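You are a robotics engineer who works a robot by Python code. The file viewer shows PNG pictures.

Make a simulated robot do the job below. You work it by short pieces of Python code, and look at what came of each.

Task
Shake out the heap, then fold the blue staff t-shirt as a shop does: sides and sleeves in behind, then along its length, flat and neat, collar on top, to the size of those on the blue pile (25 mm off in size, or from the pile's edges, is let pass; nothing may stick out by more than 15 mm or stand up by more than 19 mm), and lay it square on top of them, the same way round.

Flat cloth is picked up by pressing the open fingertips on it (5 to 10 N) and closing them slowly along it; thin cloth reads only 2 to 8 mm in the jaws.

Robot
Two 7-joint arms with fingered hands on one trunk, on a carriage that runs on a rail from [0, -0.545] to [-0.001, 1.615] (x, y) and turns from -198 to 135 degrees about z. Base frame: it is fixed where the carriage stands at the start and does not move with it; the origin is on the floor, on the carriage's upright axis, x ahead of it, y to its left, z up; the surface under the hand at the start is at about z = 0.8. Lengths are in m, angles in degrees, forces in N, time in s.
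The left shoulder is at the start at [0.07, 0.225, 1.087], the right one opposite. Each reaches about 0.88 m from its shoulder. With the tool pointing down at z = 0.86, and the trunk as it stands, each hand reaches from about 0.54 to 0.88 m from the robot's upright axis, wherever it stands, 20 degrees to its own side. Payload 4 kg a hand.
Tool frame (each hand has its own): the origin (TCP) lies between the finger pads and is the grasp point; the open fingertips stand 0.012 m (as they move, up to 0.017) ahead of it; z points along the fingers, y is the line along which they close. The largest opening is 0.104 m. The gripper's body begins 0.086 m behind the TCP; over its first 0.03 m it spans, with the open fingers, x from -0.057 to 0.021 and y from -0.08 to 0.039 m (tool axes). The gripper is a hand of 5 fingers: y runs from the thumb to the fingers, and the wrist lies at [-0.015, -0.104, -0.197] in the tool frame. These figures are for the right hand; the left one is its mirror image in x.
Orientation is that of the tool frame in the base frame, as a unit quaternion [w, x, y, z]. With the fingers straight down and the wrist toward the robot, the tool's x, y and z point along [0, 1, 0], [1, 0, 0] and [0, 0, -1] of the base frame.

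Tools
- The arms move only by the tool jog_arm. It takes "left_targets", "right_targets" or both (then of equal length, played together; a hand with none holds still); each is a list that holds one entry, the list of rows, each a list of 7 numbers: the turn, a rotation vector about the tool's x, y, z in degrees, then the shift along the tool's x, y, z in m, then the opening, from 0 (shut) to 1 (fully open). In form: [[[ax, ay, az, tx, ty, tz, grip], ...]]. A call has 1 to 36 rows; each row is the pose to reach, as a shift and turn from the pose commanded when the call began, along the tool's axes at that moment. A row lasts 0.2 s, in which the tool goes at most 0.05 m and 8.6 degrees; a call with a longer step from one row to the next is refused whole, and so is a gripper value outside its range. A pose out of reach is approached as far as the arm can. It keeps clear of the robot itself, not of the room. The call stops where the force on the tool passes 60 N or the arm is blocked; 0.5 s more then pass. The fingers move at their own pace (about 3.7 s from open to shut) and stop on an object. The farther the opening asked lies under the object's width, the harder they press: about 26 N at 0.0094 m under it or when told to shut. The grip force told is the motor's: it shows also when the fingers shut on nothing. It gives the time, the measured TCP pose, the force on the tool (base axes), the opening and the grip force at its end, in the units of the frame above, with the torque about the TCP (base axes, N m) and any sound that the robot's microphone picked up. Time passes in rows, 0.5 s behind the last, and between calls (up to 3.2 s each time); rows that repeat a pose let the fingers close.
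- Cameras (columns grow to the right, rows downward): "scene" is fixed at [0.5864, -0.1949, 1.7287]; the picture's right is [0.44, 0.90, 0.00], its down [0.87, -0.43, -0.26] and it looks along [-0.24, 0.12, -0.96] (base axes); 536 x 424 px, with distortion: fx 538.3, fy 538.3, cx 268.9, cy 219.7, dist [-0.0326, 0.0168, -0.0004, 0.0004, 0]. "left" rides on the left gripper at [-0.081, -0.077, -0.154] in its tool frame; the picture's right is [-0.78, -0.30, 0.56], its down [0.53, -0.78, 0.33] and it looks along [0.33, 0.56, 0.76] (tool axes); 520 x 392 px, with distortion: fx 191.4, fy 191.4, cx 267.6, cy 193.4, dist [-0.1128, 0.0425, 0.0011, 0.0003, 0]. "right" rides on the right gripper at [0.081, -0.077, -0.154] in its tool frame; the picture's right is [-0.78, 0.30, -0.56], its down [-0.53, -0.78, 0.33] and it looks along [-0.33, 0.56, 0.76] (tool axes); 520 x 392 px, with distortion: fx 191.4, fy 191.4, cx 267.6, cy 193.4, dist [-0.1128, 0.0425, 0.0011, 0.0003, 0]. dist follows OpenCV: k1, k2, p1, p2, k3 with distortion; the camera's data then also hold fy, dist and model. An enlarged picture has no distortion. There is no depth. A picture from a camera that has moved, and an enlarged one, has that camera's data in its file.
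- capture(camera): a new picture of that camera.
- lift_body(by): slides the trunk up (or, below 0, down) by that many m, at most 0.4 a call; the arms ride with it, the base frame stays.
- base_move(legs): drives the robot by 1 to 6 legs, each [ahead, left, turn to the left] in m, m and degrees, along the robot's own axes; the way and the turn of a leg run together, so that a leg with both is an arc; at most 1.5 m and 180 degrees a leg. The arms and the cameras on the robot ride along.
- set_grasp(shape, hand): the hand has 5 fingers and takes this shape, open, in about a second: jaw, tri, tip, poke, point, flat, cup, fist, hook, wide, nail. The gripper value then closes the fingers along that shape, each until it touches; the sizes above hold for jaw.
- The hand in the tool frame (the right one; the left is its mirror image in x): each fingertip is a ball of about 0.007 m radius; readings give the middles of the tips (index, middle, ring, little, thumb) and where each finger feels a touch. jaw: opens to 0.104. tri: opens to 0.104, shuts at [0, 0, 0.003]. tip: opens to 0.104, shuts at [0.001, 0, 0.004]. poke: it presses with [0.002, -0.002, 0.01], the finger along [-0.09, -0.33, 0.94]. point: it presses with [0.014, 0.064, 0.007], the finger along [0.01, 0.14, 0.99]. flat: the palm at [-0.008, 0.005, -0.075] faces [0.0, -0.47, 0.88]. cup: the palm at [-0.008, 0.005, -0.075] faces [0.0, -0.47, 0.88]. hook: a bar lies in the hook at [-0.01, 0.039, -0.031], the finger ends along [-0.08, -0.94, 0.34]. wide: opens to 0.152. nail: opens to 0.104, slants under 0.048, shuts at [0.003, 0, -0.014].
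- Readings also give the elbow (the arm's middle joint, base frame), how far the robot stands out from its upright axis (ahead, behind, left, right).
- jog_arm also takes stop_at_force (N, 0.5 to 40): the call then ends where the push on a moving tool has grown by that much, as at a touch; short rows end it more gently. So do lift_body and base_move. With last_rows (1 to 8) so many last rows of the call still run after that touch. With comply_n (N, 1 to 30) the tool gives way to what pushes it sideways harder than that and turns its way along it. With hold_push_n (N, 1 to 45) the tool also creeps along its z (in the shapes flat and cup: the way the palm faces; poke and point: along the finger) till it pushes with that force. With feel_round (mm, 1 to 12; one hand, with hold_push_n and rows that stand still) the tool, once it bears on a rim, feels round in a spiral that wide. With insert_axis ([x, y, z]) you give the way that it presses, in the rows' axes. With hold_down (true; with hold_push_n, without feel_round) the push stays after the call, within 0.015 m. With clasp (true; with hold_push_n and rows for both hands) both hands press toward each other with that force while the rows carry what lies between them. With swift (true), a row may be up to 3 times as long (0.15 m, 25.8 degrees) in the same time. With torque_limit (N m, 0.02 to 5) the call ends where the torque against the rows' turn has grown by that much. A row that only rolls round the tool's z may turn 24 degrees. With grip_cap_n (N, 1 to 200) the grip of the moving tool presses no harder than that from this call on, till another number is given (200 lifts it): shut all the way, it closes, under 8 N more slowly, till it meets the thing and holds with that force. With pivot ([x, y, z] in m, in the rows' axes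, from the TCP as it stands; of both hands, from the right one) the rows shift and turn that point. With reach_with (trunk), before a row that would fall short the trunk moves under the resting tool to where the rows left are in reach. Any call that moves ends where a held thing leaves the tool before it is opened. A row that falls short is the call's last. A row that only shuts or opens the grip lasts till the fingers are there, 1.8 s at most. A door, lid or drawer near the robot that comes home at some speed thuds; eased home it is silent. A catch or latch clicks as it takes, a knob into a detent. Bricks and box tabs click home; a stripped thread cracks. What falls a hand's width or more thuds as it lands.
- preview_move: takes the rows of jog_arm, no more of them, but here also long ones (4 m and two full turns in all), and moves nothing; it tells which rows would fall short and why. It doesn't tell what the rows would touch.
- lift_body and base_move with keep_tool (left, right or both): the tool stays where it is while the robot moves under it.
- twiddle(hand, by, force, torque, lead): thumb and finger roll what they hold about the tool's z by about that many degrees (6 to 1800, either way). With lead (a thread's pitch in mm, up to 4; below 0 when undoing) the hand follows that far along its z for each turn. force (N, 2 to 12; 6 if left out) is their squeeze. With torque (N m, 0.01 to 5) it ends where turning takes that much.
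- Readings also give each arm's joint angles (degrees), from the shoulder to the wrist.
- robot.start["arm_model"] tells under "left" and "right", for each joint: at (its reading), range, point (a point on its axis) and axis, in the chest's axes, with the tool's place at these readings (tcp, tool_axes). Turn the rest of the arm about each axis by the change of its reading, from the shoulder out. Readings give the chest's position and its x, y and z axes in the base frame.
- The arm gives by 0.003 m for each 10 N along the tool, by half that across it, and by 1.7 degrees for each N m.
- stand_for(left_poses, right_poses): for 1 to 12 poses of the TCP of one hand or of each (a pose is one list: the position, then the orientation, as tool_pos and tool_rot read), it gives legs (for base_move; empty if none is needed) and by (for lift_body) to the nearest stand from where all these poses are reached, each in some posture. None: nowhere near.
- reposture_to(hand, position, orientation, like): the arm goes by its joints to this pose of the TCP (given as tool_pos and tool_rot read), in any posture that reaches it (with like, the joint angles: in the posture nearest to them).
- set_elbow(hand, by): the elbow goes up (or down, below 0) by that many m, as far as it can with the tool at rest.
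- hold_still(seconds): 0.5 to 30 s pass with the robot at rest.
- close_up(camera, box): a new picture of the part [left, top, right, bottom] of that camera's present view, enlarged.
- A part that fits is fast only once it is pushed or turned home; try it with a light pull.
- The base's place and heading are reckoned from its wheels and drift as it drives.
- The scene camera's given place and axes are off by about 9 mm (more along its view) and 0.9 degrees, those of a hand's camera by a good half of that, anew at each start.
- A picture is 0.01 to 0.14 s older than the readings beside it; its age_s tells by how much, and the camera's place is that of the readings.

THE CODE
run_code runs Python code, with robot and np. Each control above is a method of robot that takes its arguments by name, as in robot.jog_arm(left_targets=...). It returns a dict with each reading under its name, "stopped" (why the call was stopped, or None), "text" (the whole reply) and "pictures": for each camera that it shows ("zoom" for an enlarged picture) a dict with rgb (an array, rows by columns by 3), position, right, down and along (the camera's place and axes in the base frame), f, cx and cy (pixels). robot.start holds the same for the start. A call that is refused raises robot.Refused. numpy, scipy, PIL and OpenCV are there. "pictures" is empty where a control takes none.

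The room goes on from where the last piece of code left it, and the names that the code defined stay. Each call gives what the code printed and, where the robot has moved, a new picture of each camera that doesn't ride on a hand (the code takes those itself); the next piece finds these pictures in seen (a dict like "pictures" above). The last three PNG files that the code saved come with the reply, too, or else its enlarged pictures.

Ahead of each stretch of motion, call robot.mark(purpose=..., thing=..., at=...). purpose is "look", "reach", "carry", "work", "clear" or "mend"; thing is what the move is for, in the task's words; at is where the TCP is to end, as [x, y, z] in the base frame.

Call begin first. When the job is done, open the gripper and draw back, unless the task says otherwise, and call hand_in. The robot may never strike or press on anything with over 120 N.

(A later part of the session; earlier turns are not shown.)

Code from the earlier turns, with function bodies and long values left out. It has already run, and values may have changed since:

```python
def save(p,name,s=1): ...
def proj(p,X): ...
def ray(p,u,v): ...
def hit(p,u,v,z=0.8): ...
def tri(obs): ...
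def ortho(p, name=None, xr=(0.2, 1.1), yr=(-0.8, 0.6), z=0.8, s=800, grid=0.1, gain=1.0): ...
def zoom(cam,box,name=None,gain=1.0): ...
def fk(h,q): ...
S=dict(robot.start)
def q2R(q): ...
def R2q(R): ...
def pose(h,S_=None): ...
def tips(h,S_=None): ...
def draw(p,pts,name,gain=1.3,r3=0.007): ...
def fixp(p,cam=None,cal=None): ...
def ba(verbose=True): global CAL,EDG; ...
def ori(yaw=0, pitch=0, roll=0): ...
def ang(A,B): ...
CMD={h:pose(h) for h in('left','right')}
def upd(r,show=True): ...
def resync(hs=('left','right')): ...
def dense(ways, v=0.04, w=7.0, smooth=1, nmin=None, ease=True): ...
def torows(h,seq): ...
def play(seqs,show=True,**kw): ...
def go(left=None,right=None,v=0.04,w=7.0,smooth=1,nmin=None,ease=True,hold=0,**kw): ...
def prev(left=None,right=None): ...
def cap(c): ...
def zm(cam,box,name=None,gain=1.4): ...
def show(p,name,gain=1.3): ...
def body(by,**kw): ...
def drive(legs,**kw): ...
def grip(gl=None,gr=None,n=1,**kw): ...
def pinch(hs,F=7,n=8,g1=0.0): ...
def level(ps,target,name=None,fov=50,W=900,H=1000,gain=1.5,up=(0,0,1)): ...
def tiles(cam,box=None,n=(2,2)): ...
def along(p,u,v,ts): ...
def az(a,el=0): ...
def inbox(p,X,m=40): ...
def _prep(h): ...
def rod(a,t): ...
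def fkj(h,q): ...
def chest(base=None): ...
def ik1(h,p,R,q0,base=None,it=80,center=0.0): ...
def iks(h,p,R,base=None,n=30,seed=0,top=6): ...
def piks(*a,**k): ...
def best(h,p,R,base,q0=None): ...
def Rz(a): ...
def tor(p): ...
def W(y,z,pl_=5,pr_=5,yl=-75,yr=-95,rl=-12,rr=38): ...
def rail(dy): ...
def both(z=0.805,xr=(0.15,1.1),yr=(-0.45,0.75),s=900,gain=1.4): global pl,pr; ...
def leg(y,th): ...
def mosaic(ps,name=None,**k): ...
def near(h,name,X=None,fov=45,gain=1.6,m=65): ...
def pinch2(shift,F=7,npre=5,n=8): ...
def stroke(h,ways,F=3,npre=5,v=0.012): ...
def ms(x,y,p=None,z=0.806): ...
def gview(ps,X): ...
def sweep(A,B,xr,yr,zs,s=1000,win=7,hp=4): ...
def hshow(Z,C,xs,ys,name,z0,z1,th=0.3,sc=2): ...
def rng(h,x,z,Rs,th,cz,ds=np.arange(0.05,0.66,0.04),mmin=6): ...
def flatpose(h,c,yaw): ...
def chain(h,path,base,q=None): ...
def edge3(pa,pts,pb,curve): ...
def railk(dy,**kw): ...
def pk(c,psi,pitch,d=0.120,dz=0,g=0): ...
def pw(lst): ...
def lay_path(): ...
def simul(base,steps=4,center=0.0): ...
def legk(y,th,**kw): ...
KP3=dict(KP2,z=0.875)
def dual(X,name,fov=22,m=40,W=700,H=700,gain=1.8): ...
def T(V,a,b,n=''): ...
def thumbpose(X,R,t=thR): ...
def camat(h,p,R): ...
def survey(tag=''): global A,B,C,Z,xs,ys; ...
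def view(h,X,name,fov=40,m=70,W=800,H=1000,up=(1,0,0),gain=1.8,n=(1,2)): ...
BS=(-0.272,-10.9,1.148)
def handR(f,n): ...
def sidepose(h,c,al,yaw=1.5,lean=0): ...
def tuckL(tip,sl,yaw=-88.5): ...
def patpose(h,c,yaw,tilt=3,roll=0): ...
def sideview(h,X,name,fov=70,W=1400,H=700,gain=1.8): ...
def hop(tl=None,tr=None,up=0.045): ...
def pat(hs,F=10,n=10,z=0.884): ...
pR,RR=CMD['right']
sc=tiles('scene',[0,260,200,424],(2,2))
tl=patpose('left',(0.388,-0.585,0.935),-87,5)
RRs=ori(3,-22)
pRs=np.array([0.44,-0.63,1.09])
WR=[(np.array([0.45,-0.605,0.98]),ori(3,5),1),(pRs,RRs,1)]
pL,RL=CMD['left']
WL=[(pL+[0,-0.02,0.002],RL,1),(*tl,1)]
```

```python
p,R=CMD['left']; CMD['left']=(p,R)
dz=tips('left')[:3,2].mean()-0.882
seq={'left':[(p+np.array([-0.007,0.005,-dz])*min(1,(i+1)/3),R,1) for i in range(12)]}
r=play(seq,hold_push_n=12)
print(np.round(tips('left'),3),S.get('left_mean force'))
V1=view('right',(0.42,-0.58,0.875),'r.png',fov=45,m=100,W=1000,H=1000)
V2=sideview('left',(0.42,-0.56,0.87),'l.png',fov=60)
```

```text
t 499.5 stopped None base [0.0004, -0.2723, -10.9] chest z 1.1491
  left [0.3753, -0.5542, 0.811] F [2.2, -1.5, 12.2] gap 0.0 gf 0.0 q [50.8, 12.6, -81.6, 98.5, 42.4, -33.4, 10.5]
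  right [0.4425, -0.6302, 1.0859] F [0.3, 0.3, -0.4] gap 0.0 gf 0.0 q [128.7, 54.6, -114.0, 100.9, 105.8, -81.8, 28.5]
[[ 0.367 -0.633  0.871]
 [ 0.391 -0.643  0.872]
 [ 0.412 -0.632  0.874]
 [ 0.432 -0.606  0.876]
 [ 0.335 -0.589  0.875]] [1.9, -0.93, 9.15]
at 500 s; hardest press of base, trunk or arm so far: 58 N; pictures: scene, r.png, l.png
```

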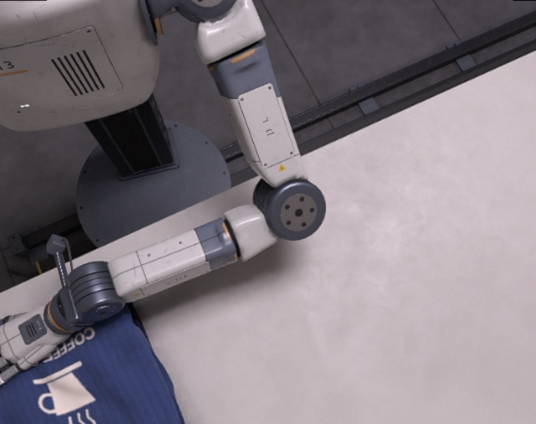

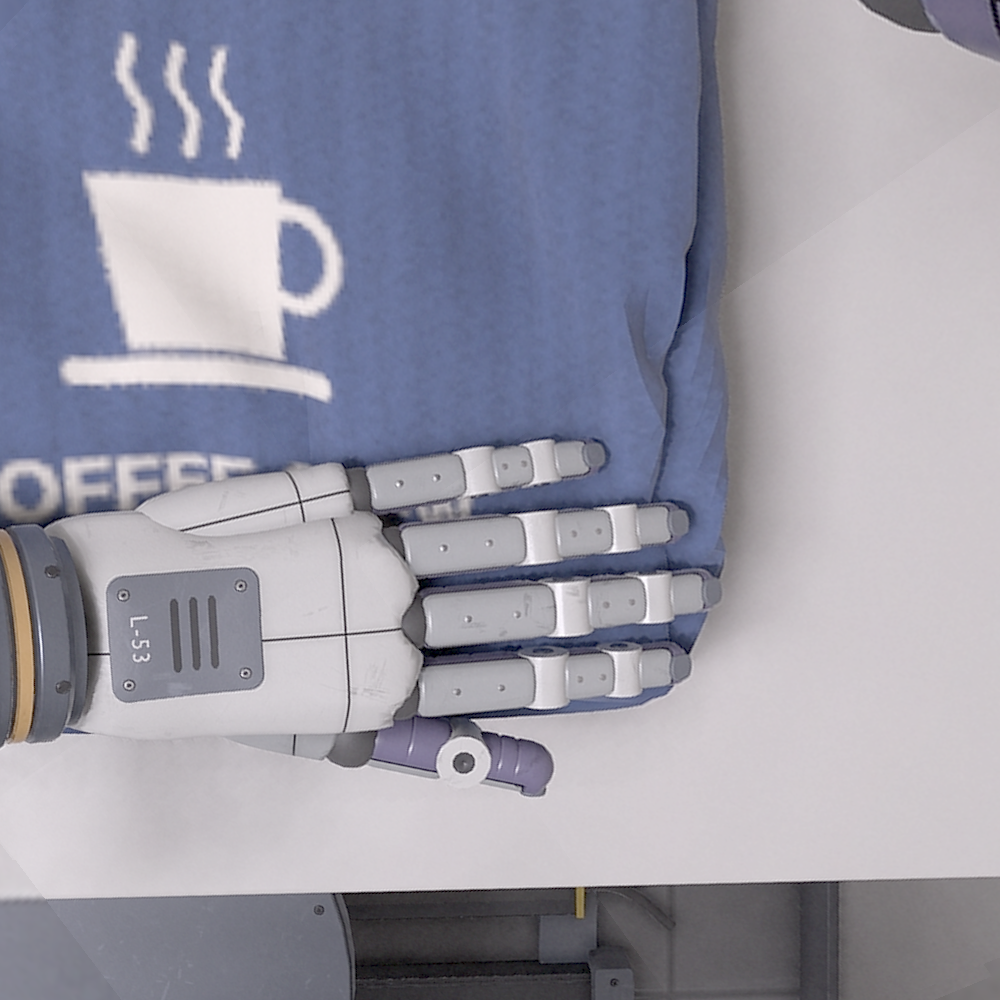

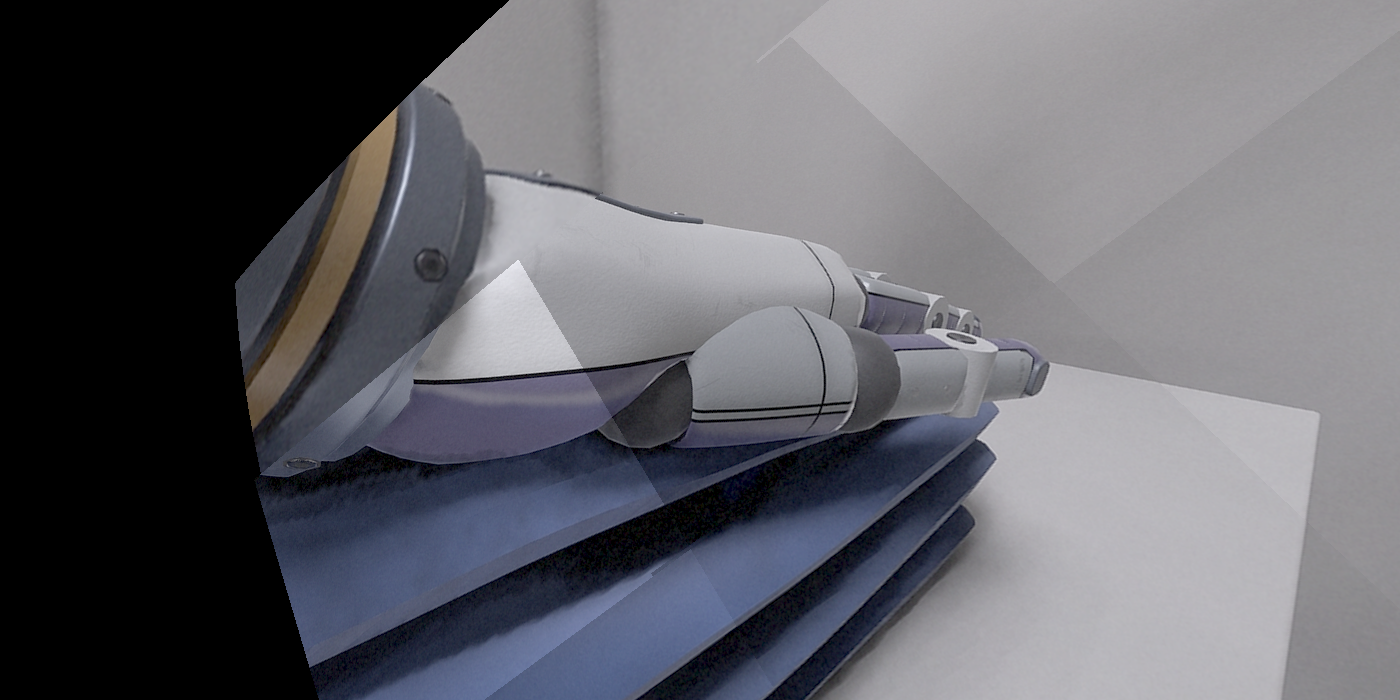

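```python
resync(('left',)); p,R=CMD['left']
robot.mark(purpose='clear',thing='blue staff t-shirt (hand off, to measure it)',at=[0.44,-0.36,1.09])
WL=[(p+[0,0.002,0.05],R,1),(np.array([0.41,-0.42,0.97]),ori(-55,3),1),(np.array([0.44,-0.355,1.09]),ori(-3,-22),1)]
r=go(left=WL,v=0.035,w=7.5)
survey()
```

```text
t 503.3 stopped None base [0.0004, -0.2723, -10.9] chest z 1.149
  left [0.4428, -0.3604, 1.0865] F [-0.1, 0.5, 1.1] gap 0.0 gf 0.1 q [100.6, 17.0, -74.5, 100.0, 89.4, -108.1, 90.1]
  right [0.443, -0.6304, 1.0857] F [0.1, 0.3, -0.2] gap 0.0 gf 0.1 q [128.6, 54.6, -113.9, 100.8, 105.8, -81.8, 28.5]
at 503 s; hardest press of base, trunk or arm so far: 58 N; pictures: scene, h.png, l.png, r.png
```

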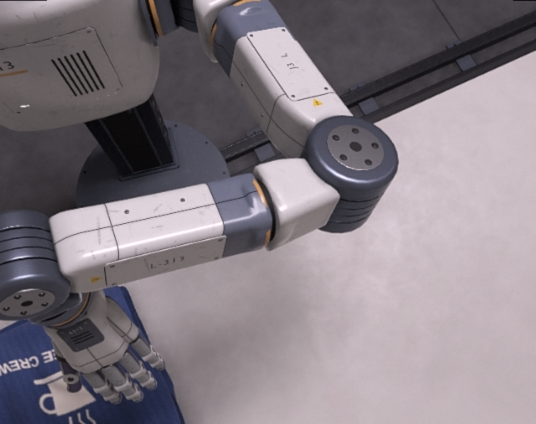

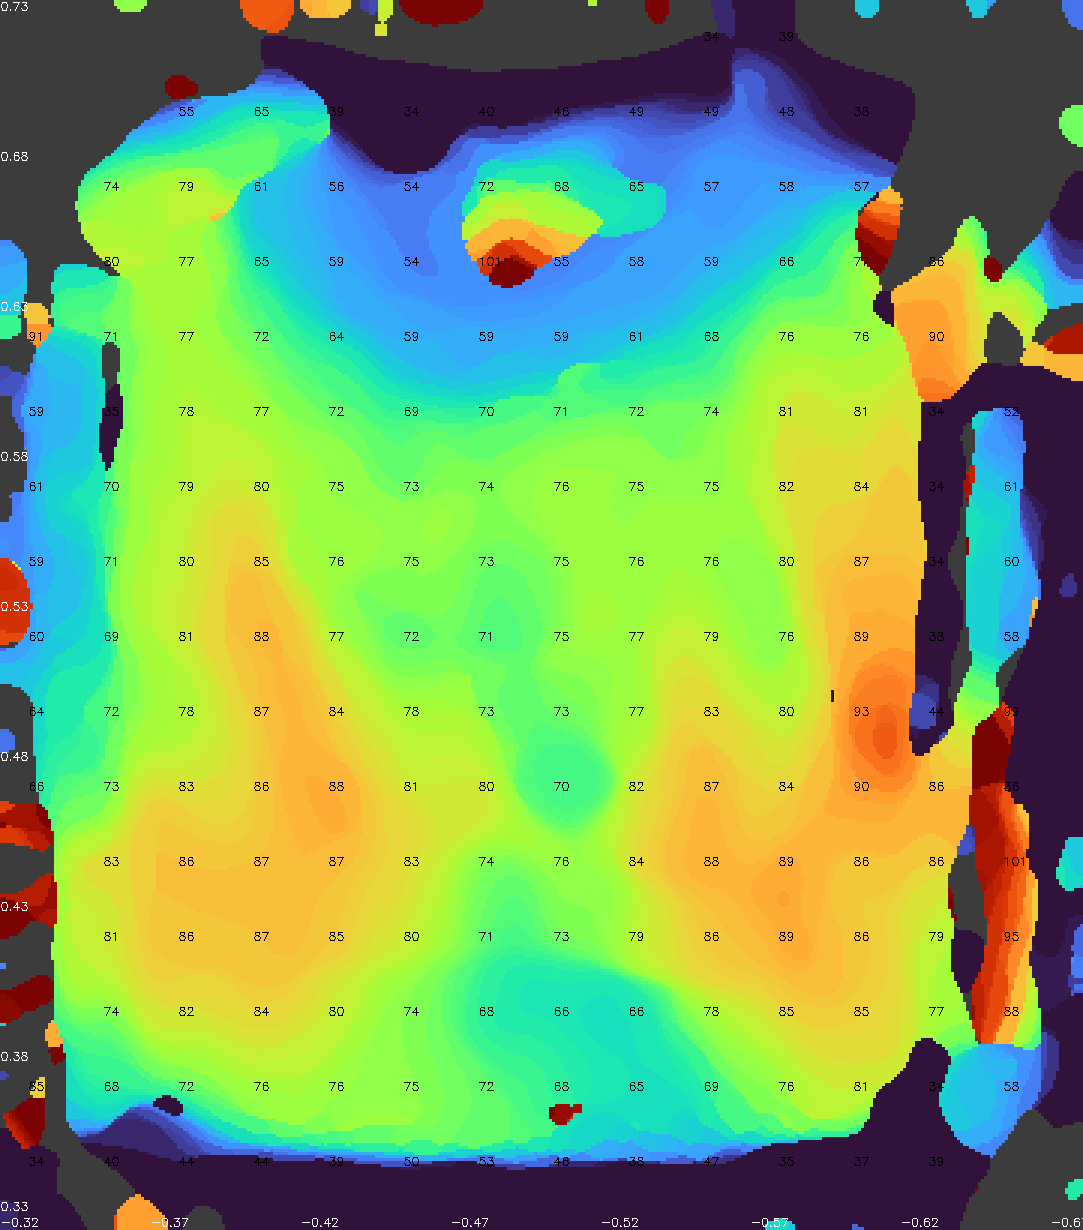

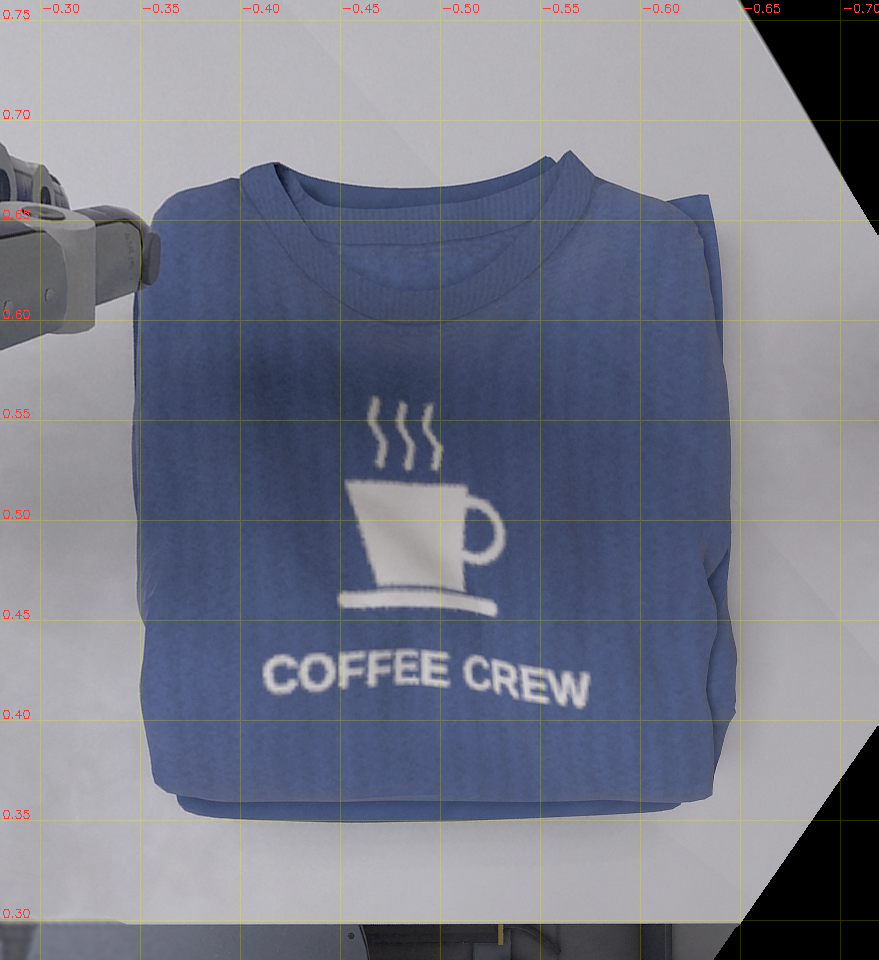

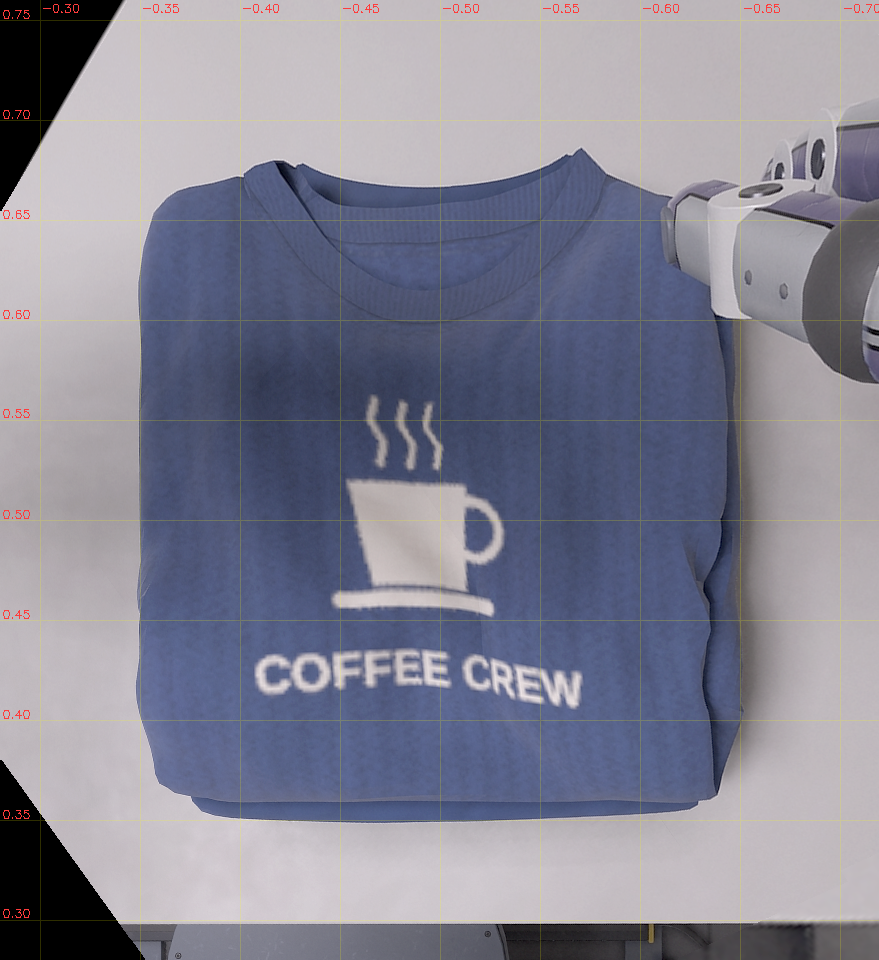

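```python
resync()
tl=patpose('left',(0.545,-0.372,0.925),-50,5); tr=patpose('right',(0.495,-0.603,0.928),2,5)
WL=[(np.array([0.49,-0.35,0.96]),ori(-30,5),1),(*tl,1)]; WR=[(np.array([0.46,-0.612,0.96]),ori(2,5),1),(*tr,1)]
prev(left=WL,right=WR)
robot.mark(purpose='reach',thing='blue staff t-shirt (side bands, to narrow it)',at=[float(v) for v in tr[0]])
r=go(left=WL,right=WR,v=0.035,w=6.5)
print(np.round(tips('left'),3),np.round(tips('right'),3),S['left_elbow'],S['right_elbow'])
V2=sideview('left',(0.53,-0.45,0.87),'l.png',fov=60)
V1=sideview('right',(0.5,-0.52,0.87),'r.png',fov=60)
```

```text
every row is in reach
left fingertips at the last pose, as now bent (base frame): [[0.566, -0.424, 0.919], [0.591, -0.417, 0.919], [0.602, -0.396, 0.92], [0.602, -0.363, 0.922], [0.515, -0.408, 0.923]]
right fingertips at the last pose, as now bent (base frame): [[0.547, -0.584, 0.922], [0.558, -0.607, 0.916], [0.549, -0.629, 0.922], [0.526, -0.652, 0.925], [0.5, -0.558, 0.927]]
t 506.4 stopped None base [0.0004, -0.2723, -10.9] chest z 1.149
  left [0.5254, -0.3559, 0.8588] F [0.8, 0.7, 0.3] gap 0.0 gf 0.1 q [71.2, 42.0, -96.2, 117.2, 12.8, -41.6, 69.3]
  right [0.4691, -0.5984, 0.8615] F [0.1, -0.1, 0.1] gap 0.0 gf 0.0 q [88.9, 69.0, -119.6, 127.4, -0.6, -44.6, 94.2]
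[[ 0.567 -0.424  0.918]
 [ 0.591 -0.417  0.919]
 [ 0.602 -0.396  0.92 ]
 [ 0.603 -0.363  0.923]
 [ 0.515 -0.409  0.923]] [[ 0.547 -0.584  0.921]
 [ 0.558 -0.607  0.916]
 [ 0.549 -0.629  0.922]
 [ 0.527 -0.651  0.924]
 [ 0.501 -0.558  0.927]] [0.399, 0.1, 1.061] [0.101, -0.835, 1.136]
at 506 s; hardest press of base, trunk or arm so far: 58 N; pictures: scene, l.png, r.png
```

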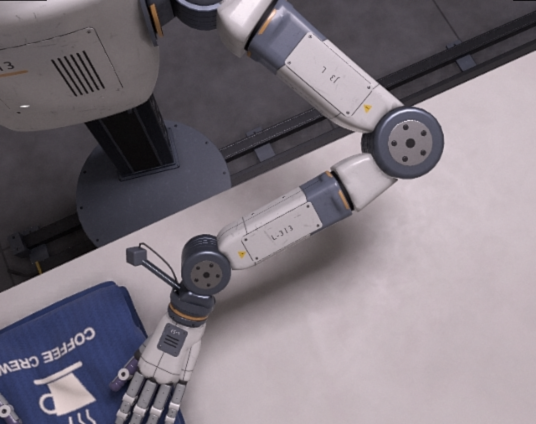

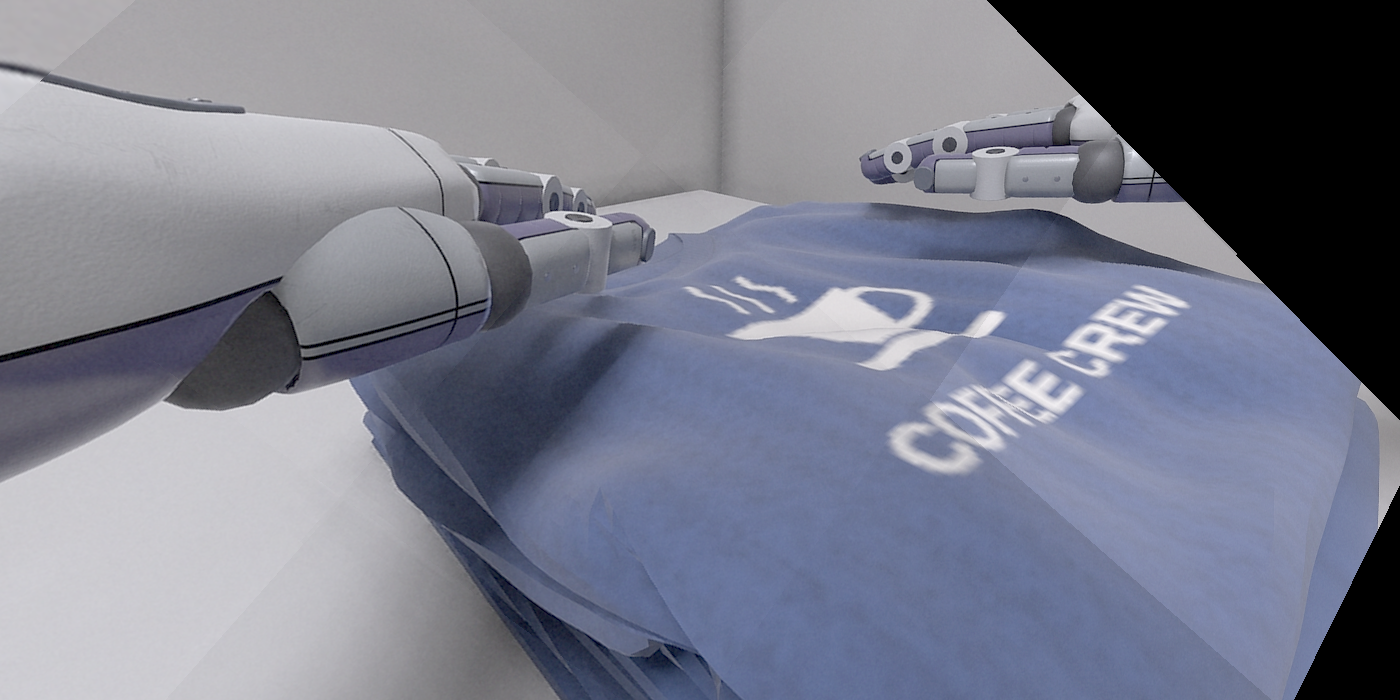

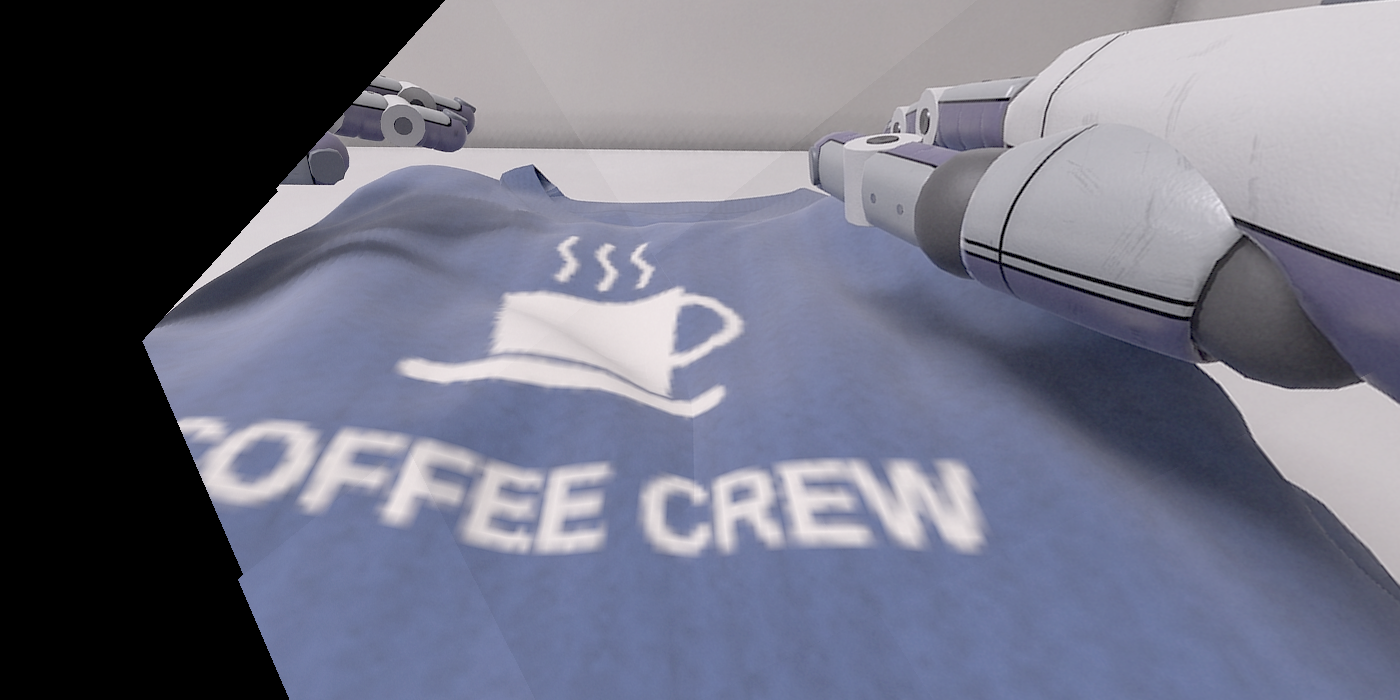

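```python
robot.mark(purpose='work',thing='blue staff t-shirt (slide the side bands in to the pile edges)',at=[0.469,-0.580,0.815])
seq={}
for h,dy in(('left',-0.009),('right',0.018)):
    p,R=CMD[h]; dz=tips(h)[:3,2].mean()-0.881
    seq[h]=[(p-np.array([0,0,dz])*min(1,(i+1)/3),R,1) for i in range(9)]+[(p+np.array([0,dy*min(1,(i+1)/6),-dz]),R,1) for i in range(7)]
r=play(seq,hold_push_n=6)
print(np.round(tips('left'),3),np.round(tips('right'),3))
V2=sideview('left',(0.53,-0.45,0.87),'l.png',fov=60)
V1=sideview('right',(0.5,-0.52,0.87),'r.png',fov=60)
sc=tiles('scene',[0,260,200,424],(2,2)); mosaic(sc,'m.png',**KP3);
```

```text
t 510.2 stopped None base [0.0004, -0.2723, -10.9] chest z 1.149
  left [0.5246, -0.3628, 0.8117] F [0.7, 3.6, 5.9] gap 0.0 gf 0.1 q [62.6, 39.9, -94.2, 112.0, 4.0, -38.8, 71.2]
  right [0.4676, -0.5816, 0.8146] F [0.1, -2.4, 4.8] gap 0.0 gf 0.0 q [78.3, 64.2, -117.0, 123.8, -11.0, -48.0, 101.5]
[[ 0.566 -0.43   0.874]
 [ 0.591 -0.424  0.872]
 [ 0.601 -0.402  0.874]
 [ 0.601 -0.369  0.876]
 [ 0.514 -0.414  0.878]] [[ 0.545 -0.569  0.874]
 [ 0.557 -0.59   0.875]
 [ 0.547 -0.613  0.875]
 [ 0.524 -0.635  0.878]
 [ 0.5   -0.539  0.881]]
at 513 s; hardest press of base, trunk or arm so far: 58 N; pictures: scene, l.png, r.png, m.png
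```

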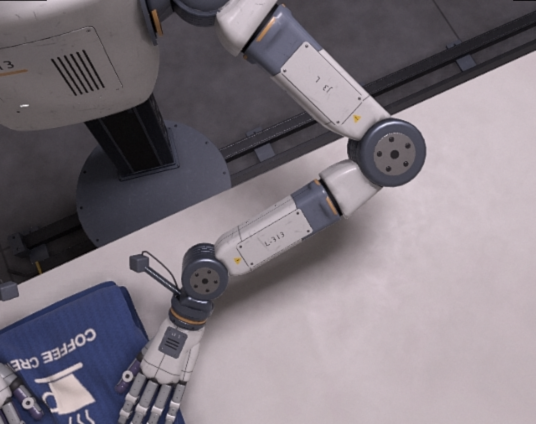

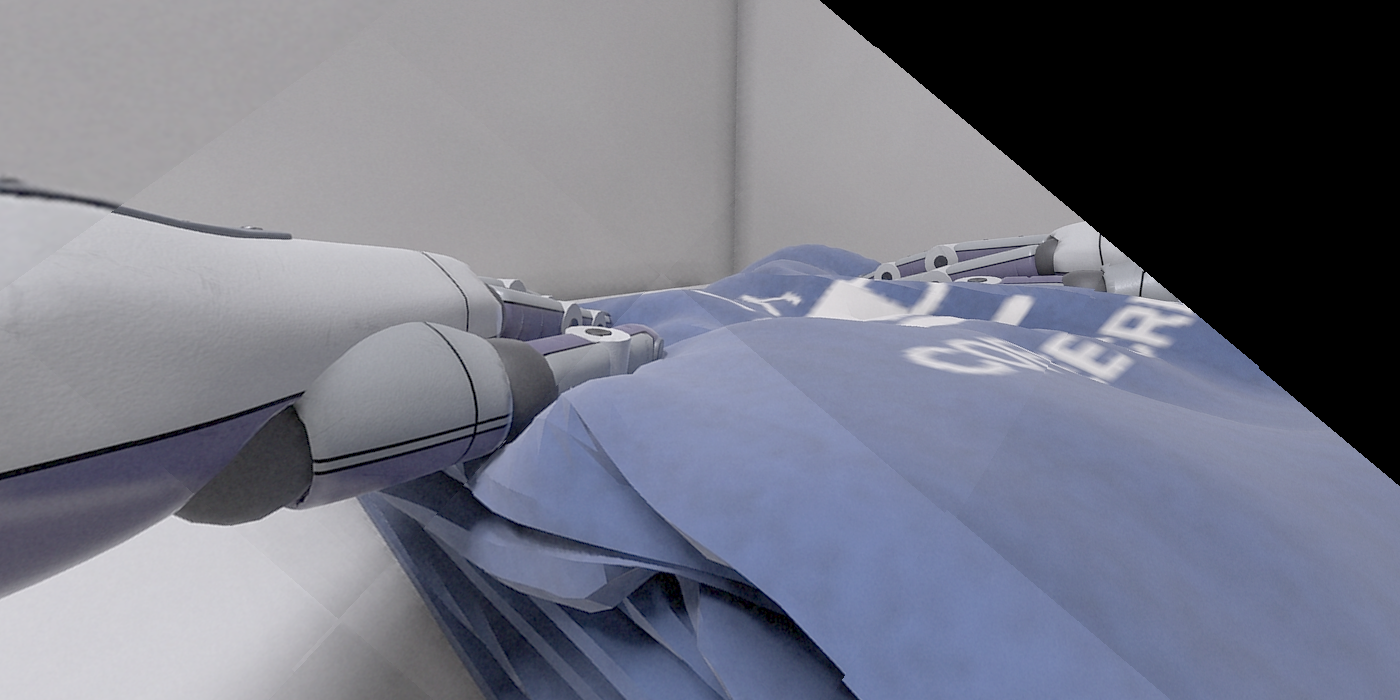

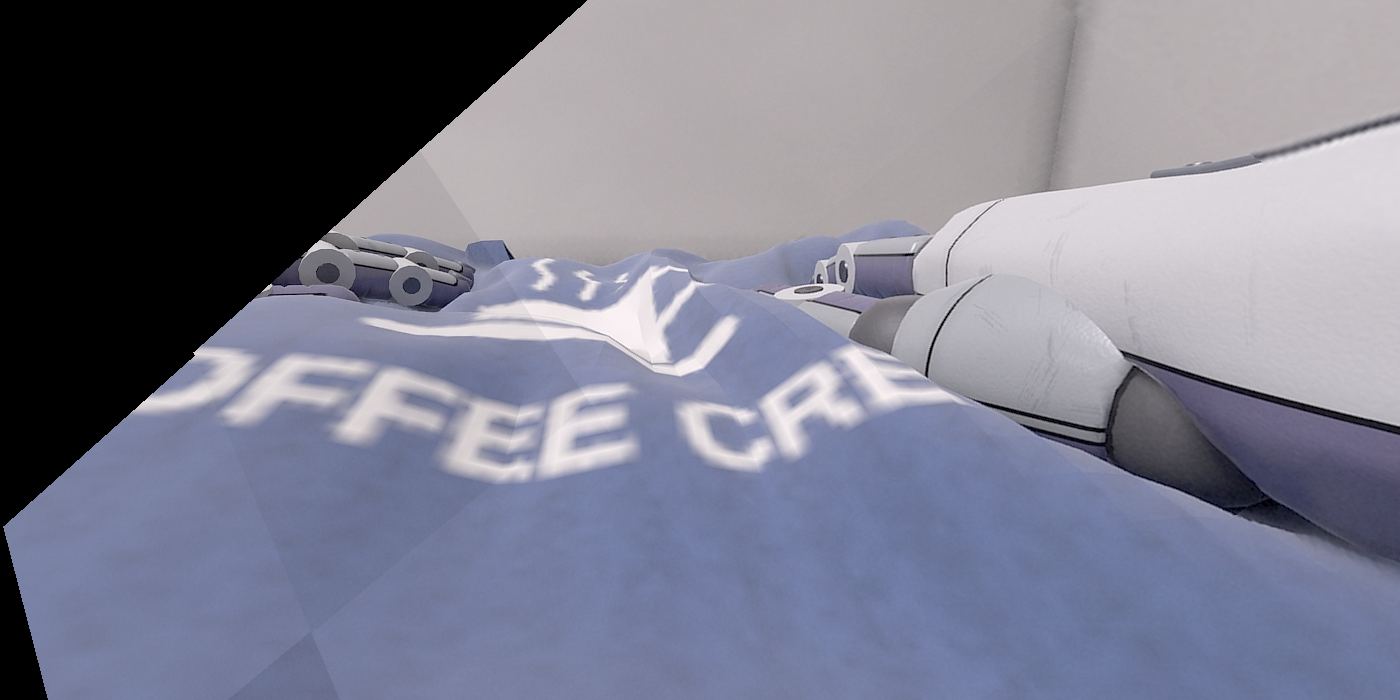

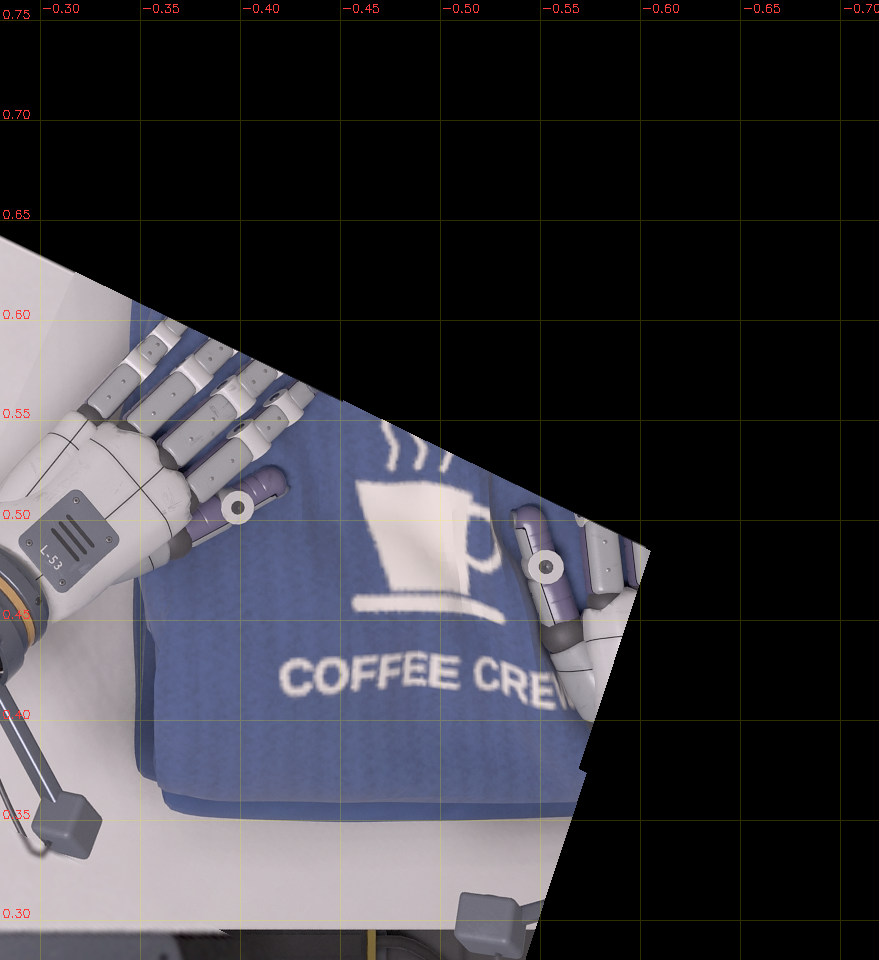

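```python
resync()
pL,RL=CMD['left']; pR,RR=CMD['right']
robot.mark(purpose='clear',thing='blue staff t-shirt (hands off, to measure it)',at=[0.44,-0.345,1.085])
WL=[(pL+[0,0,0.05],RL,1),(np.array([0.44,-0.345,1.085]),ori(-3,-22),1)]; WR=[(pR+[0,0,0.05],RR,1),(np.array([0.44,-0.645,1.085]),ori(0,-22),1)]
r=go(left=WL,right=WR,v=0.035,w=7)
print(S['left_elbow'],S['right_elbow'])
survey()
```

```text
t 516.0 stopped None base [0.0004, -0.2723, -10.9] chest z 1.1495
  left [0.4427, -0.3497, 1.0835] F [0.3, 0.3, 0.7] gap 0.0 gf 0.1 q [106.2, 20.4, -81.3, 102.8, 93.5, -101.5, 90.4]
  right [0.4431, -0.643, 1.0827] F [0.0, 0.3, -0.2] gap 0.0959 gf 0.1 q [127.8, 55.9, -113.4, 100.3, 104.4, -82.6, 29.5]
[0.437, -0.023, 1.243] [0.138, -0.801, 1.269]
at 516 s; hardest press of base, trunk or arm so far: 58 N; pictures: scene, h.png, l.png, r.png
```

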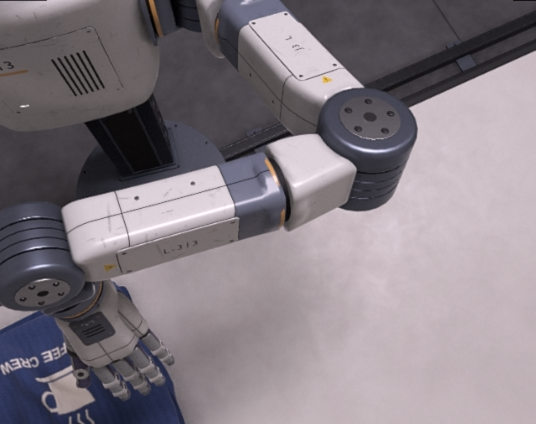

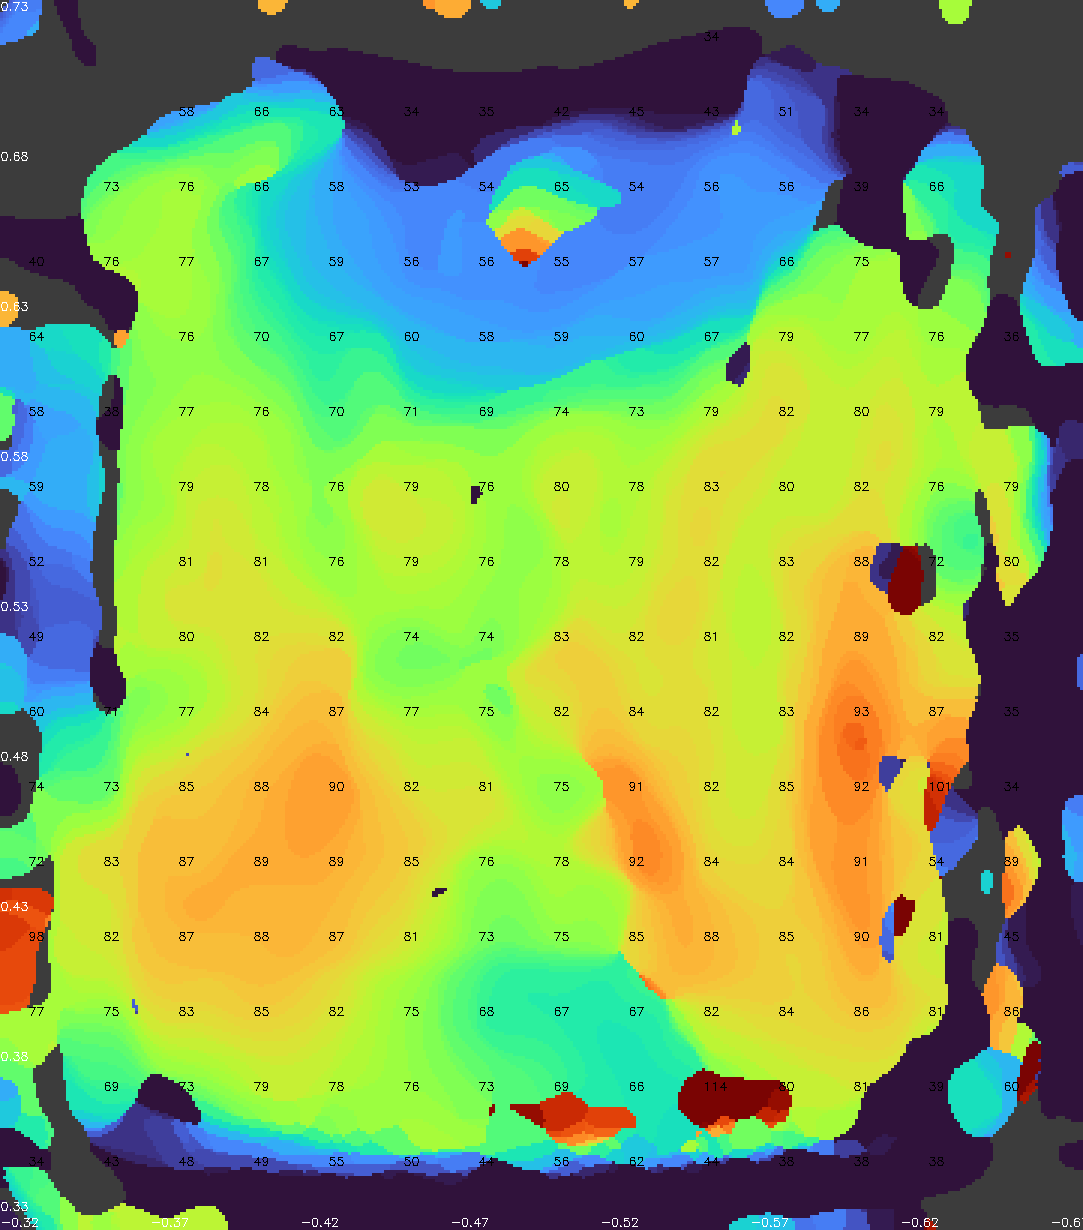

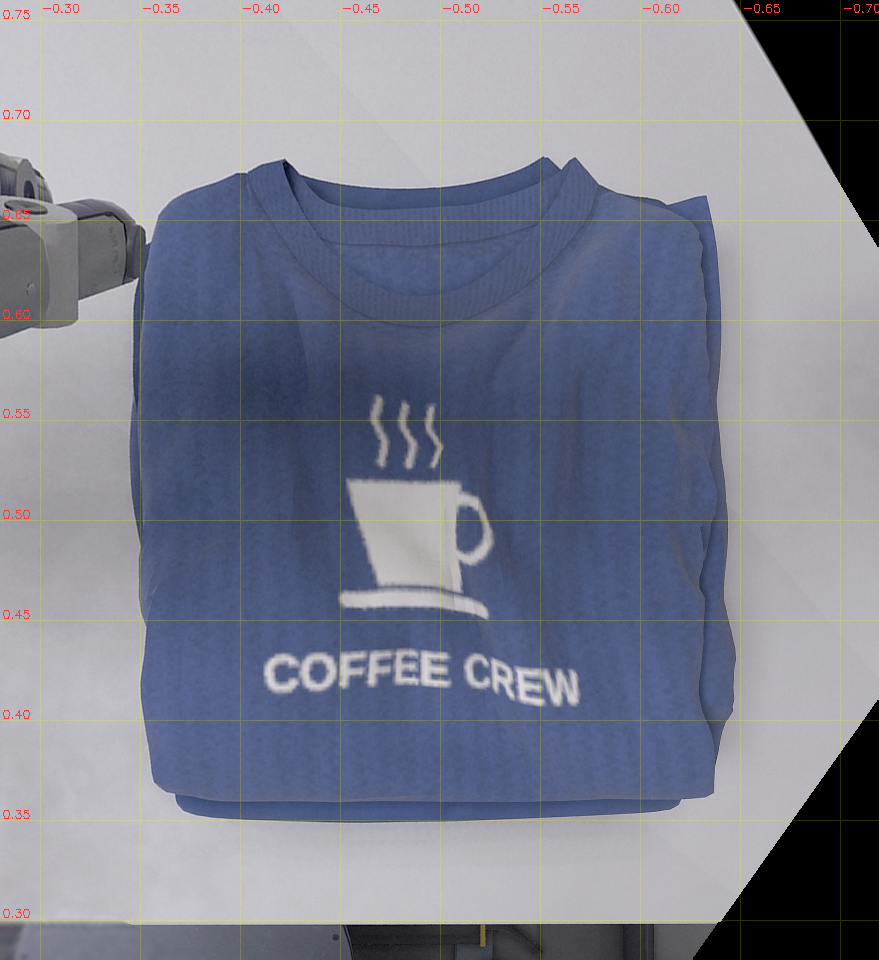

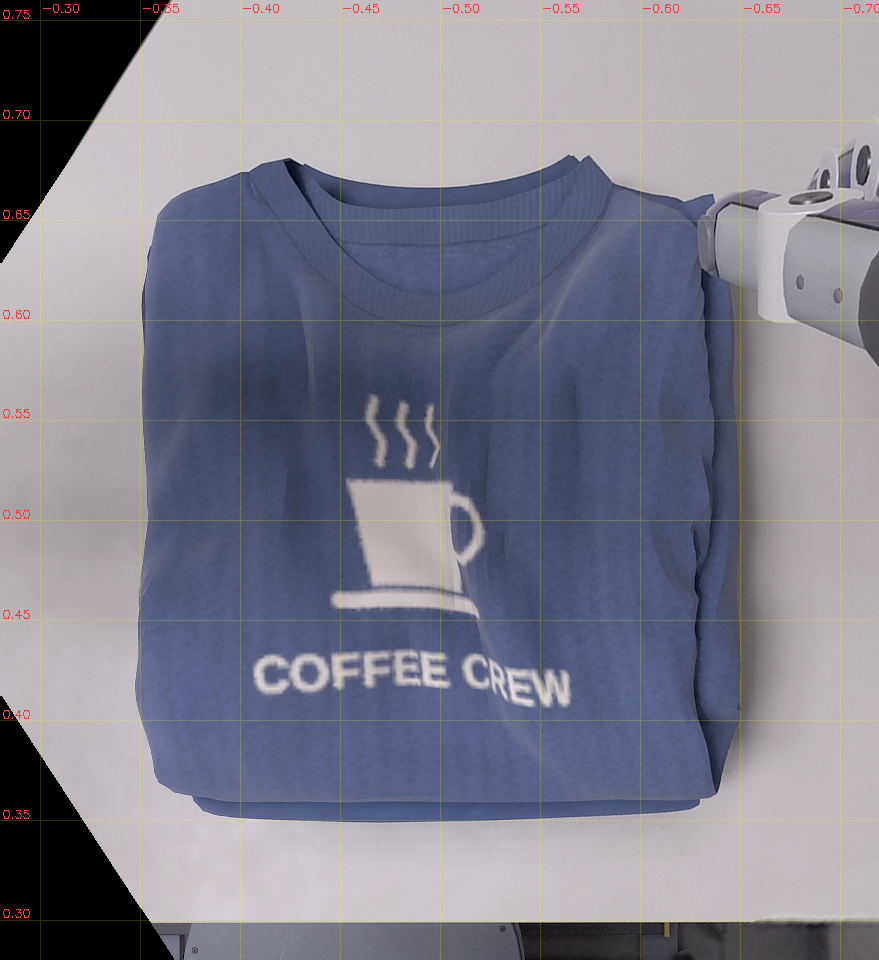

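```python
def tuckR(tip,sl,yaw=80,roll=0):
    R=ori(yaw,28.1-sl); return np.array(tip)-R@np.array([-0.0105,0.1055,-0.018]),R
def wrist(h,p,R): return p+R@np.array([-0.015 if h=='right' else 0.015,-0.104,-0.197])
print(S['right_fingertips'])
resync()
for sl,yw in((25,80),(25,70),(18,65),(32,85)):
    w1=(np.array([0.44,-0.62,1.0]),ori(40,-10),1); w2=(*tuckR((0.435,-0.672,0.90),sl,yw),1); w3=(*tuckR((0.435,-0.665,0.875),sl,yw),1); w4=(*tuckR((0.435,-0.56,0.868),sl,yw),1)
    d=dense({'right':[w1,w2,w3,w4]},0.05,12,0,None,False)['right']; q=np.array(S['right_joint angles']); print(sl,yw)
    for p,R,g in d[1::2]:
        q,e,mg,el=ik1('right',p,R,q,BS,it=40,center=0.05); print('  ',np.round(q),round(e,4),np.round(el,2),np.round(wrist('right',p,R),3))
    print(np.round(w3[0]+np.array(S['right_fingertips'])@w3[1].T,3).tolist())
# wall position from the right camera
c=cap('right'); show(c,'r.png')
```

```text
[[0.011, 0.096, -0.0256], [-0.0106, 0.1066, -0.0198], [-0.0319, 0.0943, -0.0201], [-0.0548, 0.0762, -0.036], [0.0413, 0.0552, -0.0467]]
25 80
   [ 116.   62. -104.  107.  101.  -75.   12.] 0.0 [ 0.13 -0.82  1.22] [ 0.406 -0.665  1.256]
   [105.  67. -98. 109. 103. -66. -13.] 0.0 [ 0.11 -0.83  1.18] [ 0.396 -0.688  1.204]
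   [ 92.  74. -93.  98. 117. -67. -53.] 0.0 [ 0.08 -0.84  1.15] [ 0.394 -0.788  1.139]
   [ 79.  72. -89.  78. 129. -78. -91.] 0.0 [ 0.09 -0.84  1.12] [ 0.401 -0.883  1.072]
   [ 72.  71. -85.  88. 126. -70. -85.] 0.0 [ 0.09 -0.84  1.11] [ 0.401 -0.822  1.038]
[[0.412, -0.671, 0.882], [0.435, -0.664, 0.877], [0.454, -0.68, 0.876], [0.473, -0.702, 0.891], [0.375, -0.707, 0.901]]
25 70
   [ 116.   62. -104.  107.  101.  -75.   12.] 0.0 [ 0.13 -0.82  1.22] [ 0.406 -0.665  1.257]
   [105.  67. -98. 109. 103. -66. -12.] 0.0 [ 0.11 -0.83  1.18] [ 0.395 -0.686  1.205]
   [ 92.  76. -94. 102. 114. -64. -46.] 0.0 [ 0.06 -0.84  1.15] [ 0.376 -0.782  1.139]
   [ 80.  78. -91.  87. 129. -70. -82.] 0.0 [ 0.05 -0.85  1.13] [ 0.365 -0.874  1.071]
   [ 73.  77. -88.  97. 125. -60. -76.] 0.0 [ 0.06 -0.84  1.12] [ 0.364 -0.813  1.038]
[[0.411, -0.667, 0.882], [0.435, -0.664, 0.877], [0.451, -0.683, 0.876], [0.466, -0.709, 0.891], [0.369, -0.696, 0.901]]
18 65
   [ 116.   62. -104.  107.  101.  -74.   12.] 0.0 [ 0.13 -0.82  1.22] [ 0.406 -0.665  1.256]
   [105.  68. -98. 110. 103. -66. -12.] 0.0 [ 0.11 -0.84  1.18] [ 0.393 -0.688  1.202]
   [ 91.  79. -94. 104. 116. -59. -47.] 0.0 [ 0.05 -0.85  1.15] [ 0.362 -0.786  1.126]
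   [ 76.  81. -91.  89. 137. -63. -86.] 0.0 [ 0.03 -0.85  1.13] [ 0.34  -0.882  1.045]
   [ 68.  80. -88.  97. 133. -53. -82.] 0.0 [ 0.04 -0.85  1.12] [ 0.339 -0.823  1.011]
[[0.411, -0.666, 0.881], [0.435, -0.664, 0.877], [0.45, -0.684, 0.875], [0.462, -0.713, 0.888], [0.365, -0.693, 0.894]]
32 85
   [ 116.   63. -104.  107.  101.  -74.   10.] 0.0 [ 0.13 -0.82  1.22] [ 0.405 -0.666  1.252]
   [103.  68. -98. 107. 106. -66. -20.] 0.0 [ 0.11 -0.84  1.18] [ 0.399 -0.705  1.196]
   [ 91.  71. -94.  92. 118. -73. -64.] 0.0 [ 0.09 -0.84  1.15] [ 0.411 -0.806  1.134]
   [ 80.  68. -90.  79. 122. -79. -91.] 0.0 [ 0.11 -0.84  1.12] [ 0.422 -0.856  1.067]
   [ 77.  67. -87.  95. 116. -70. -76.] 0.0 [ 0.12 -0.83  1.11] [ 0.422 -0.756  1.061]
[[0.413, -0.672, 0.883], [0.435, -0.664, 0.877], [0.455, -0.678, 0.878], [0.477, -0.697, 0.895], [0.379, -0.709, 0.907]]
at 516 s; hardest press of base, trunk or arm so far: 58 N; pictures: r.png
```

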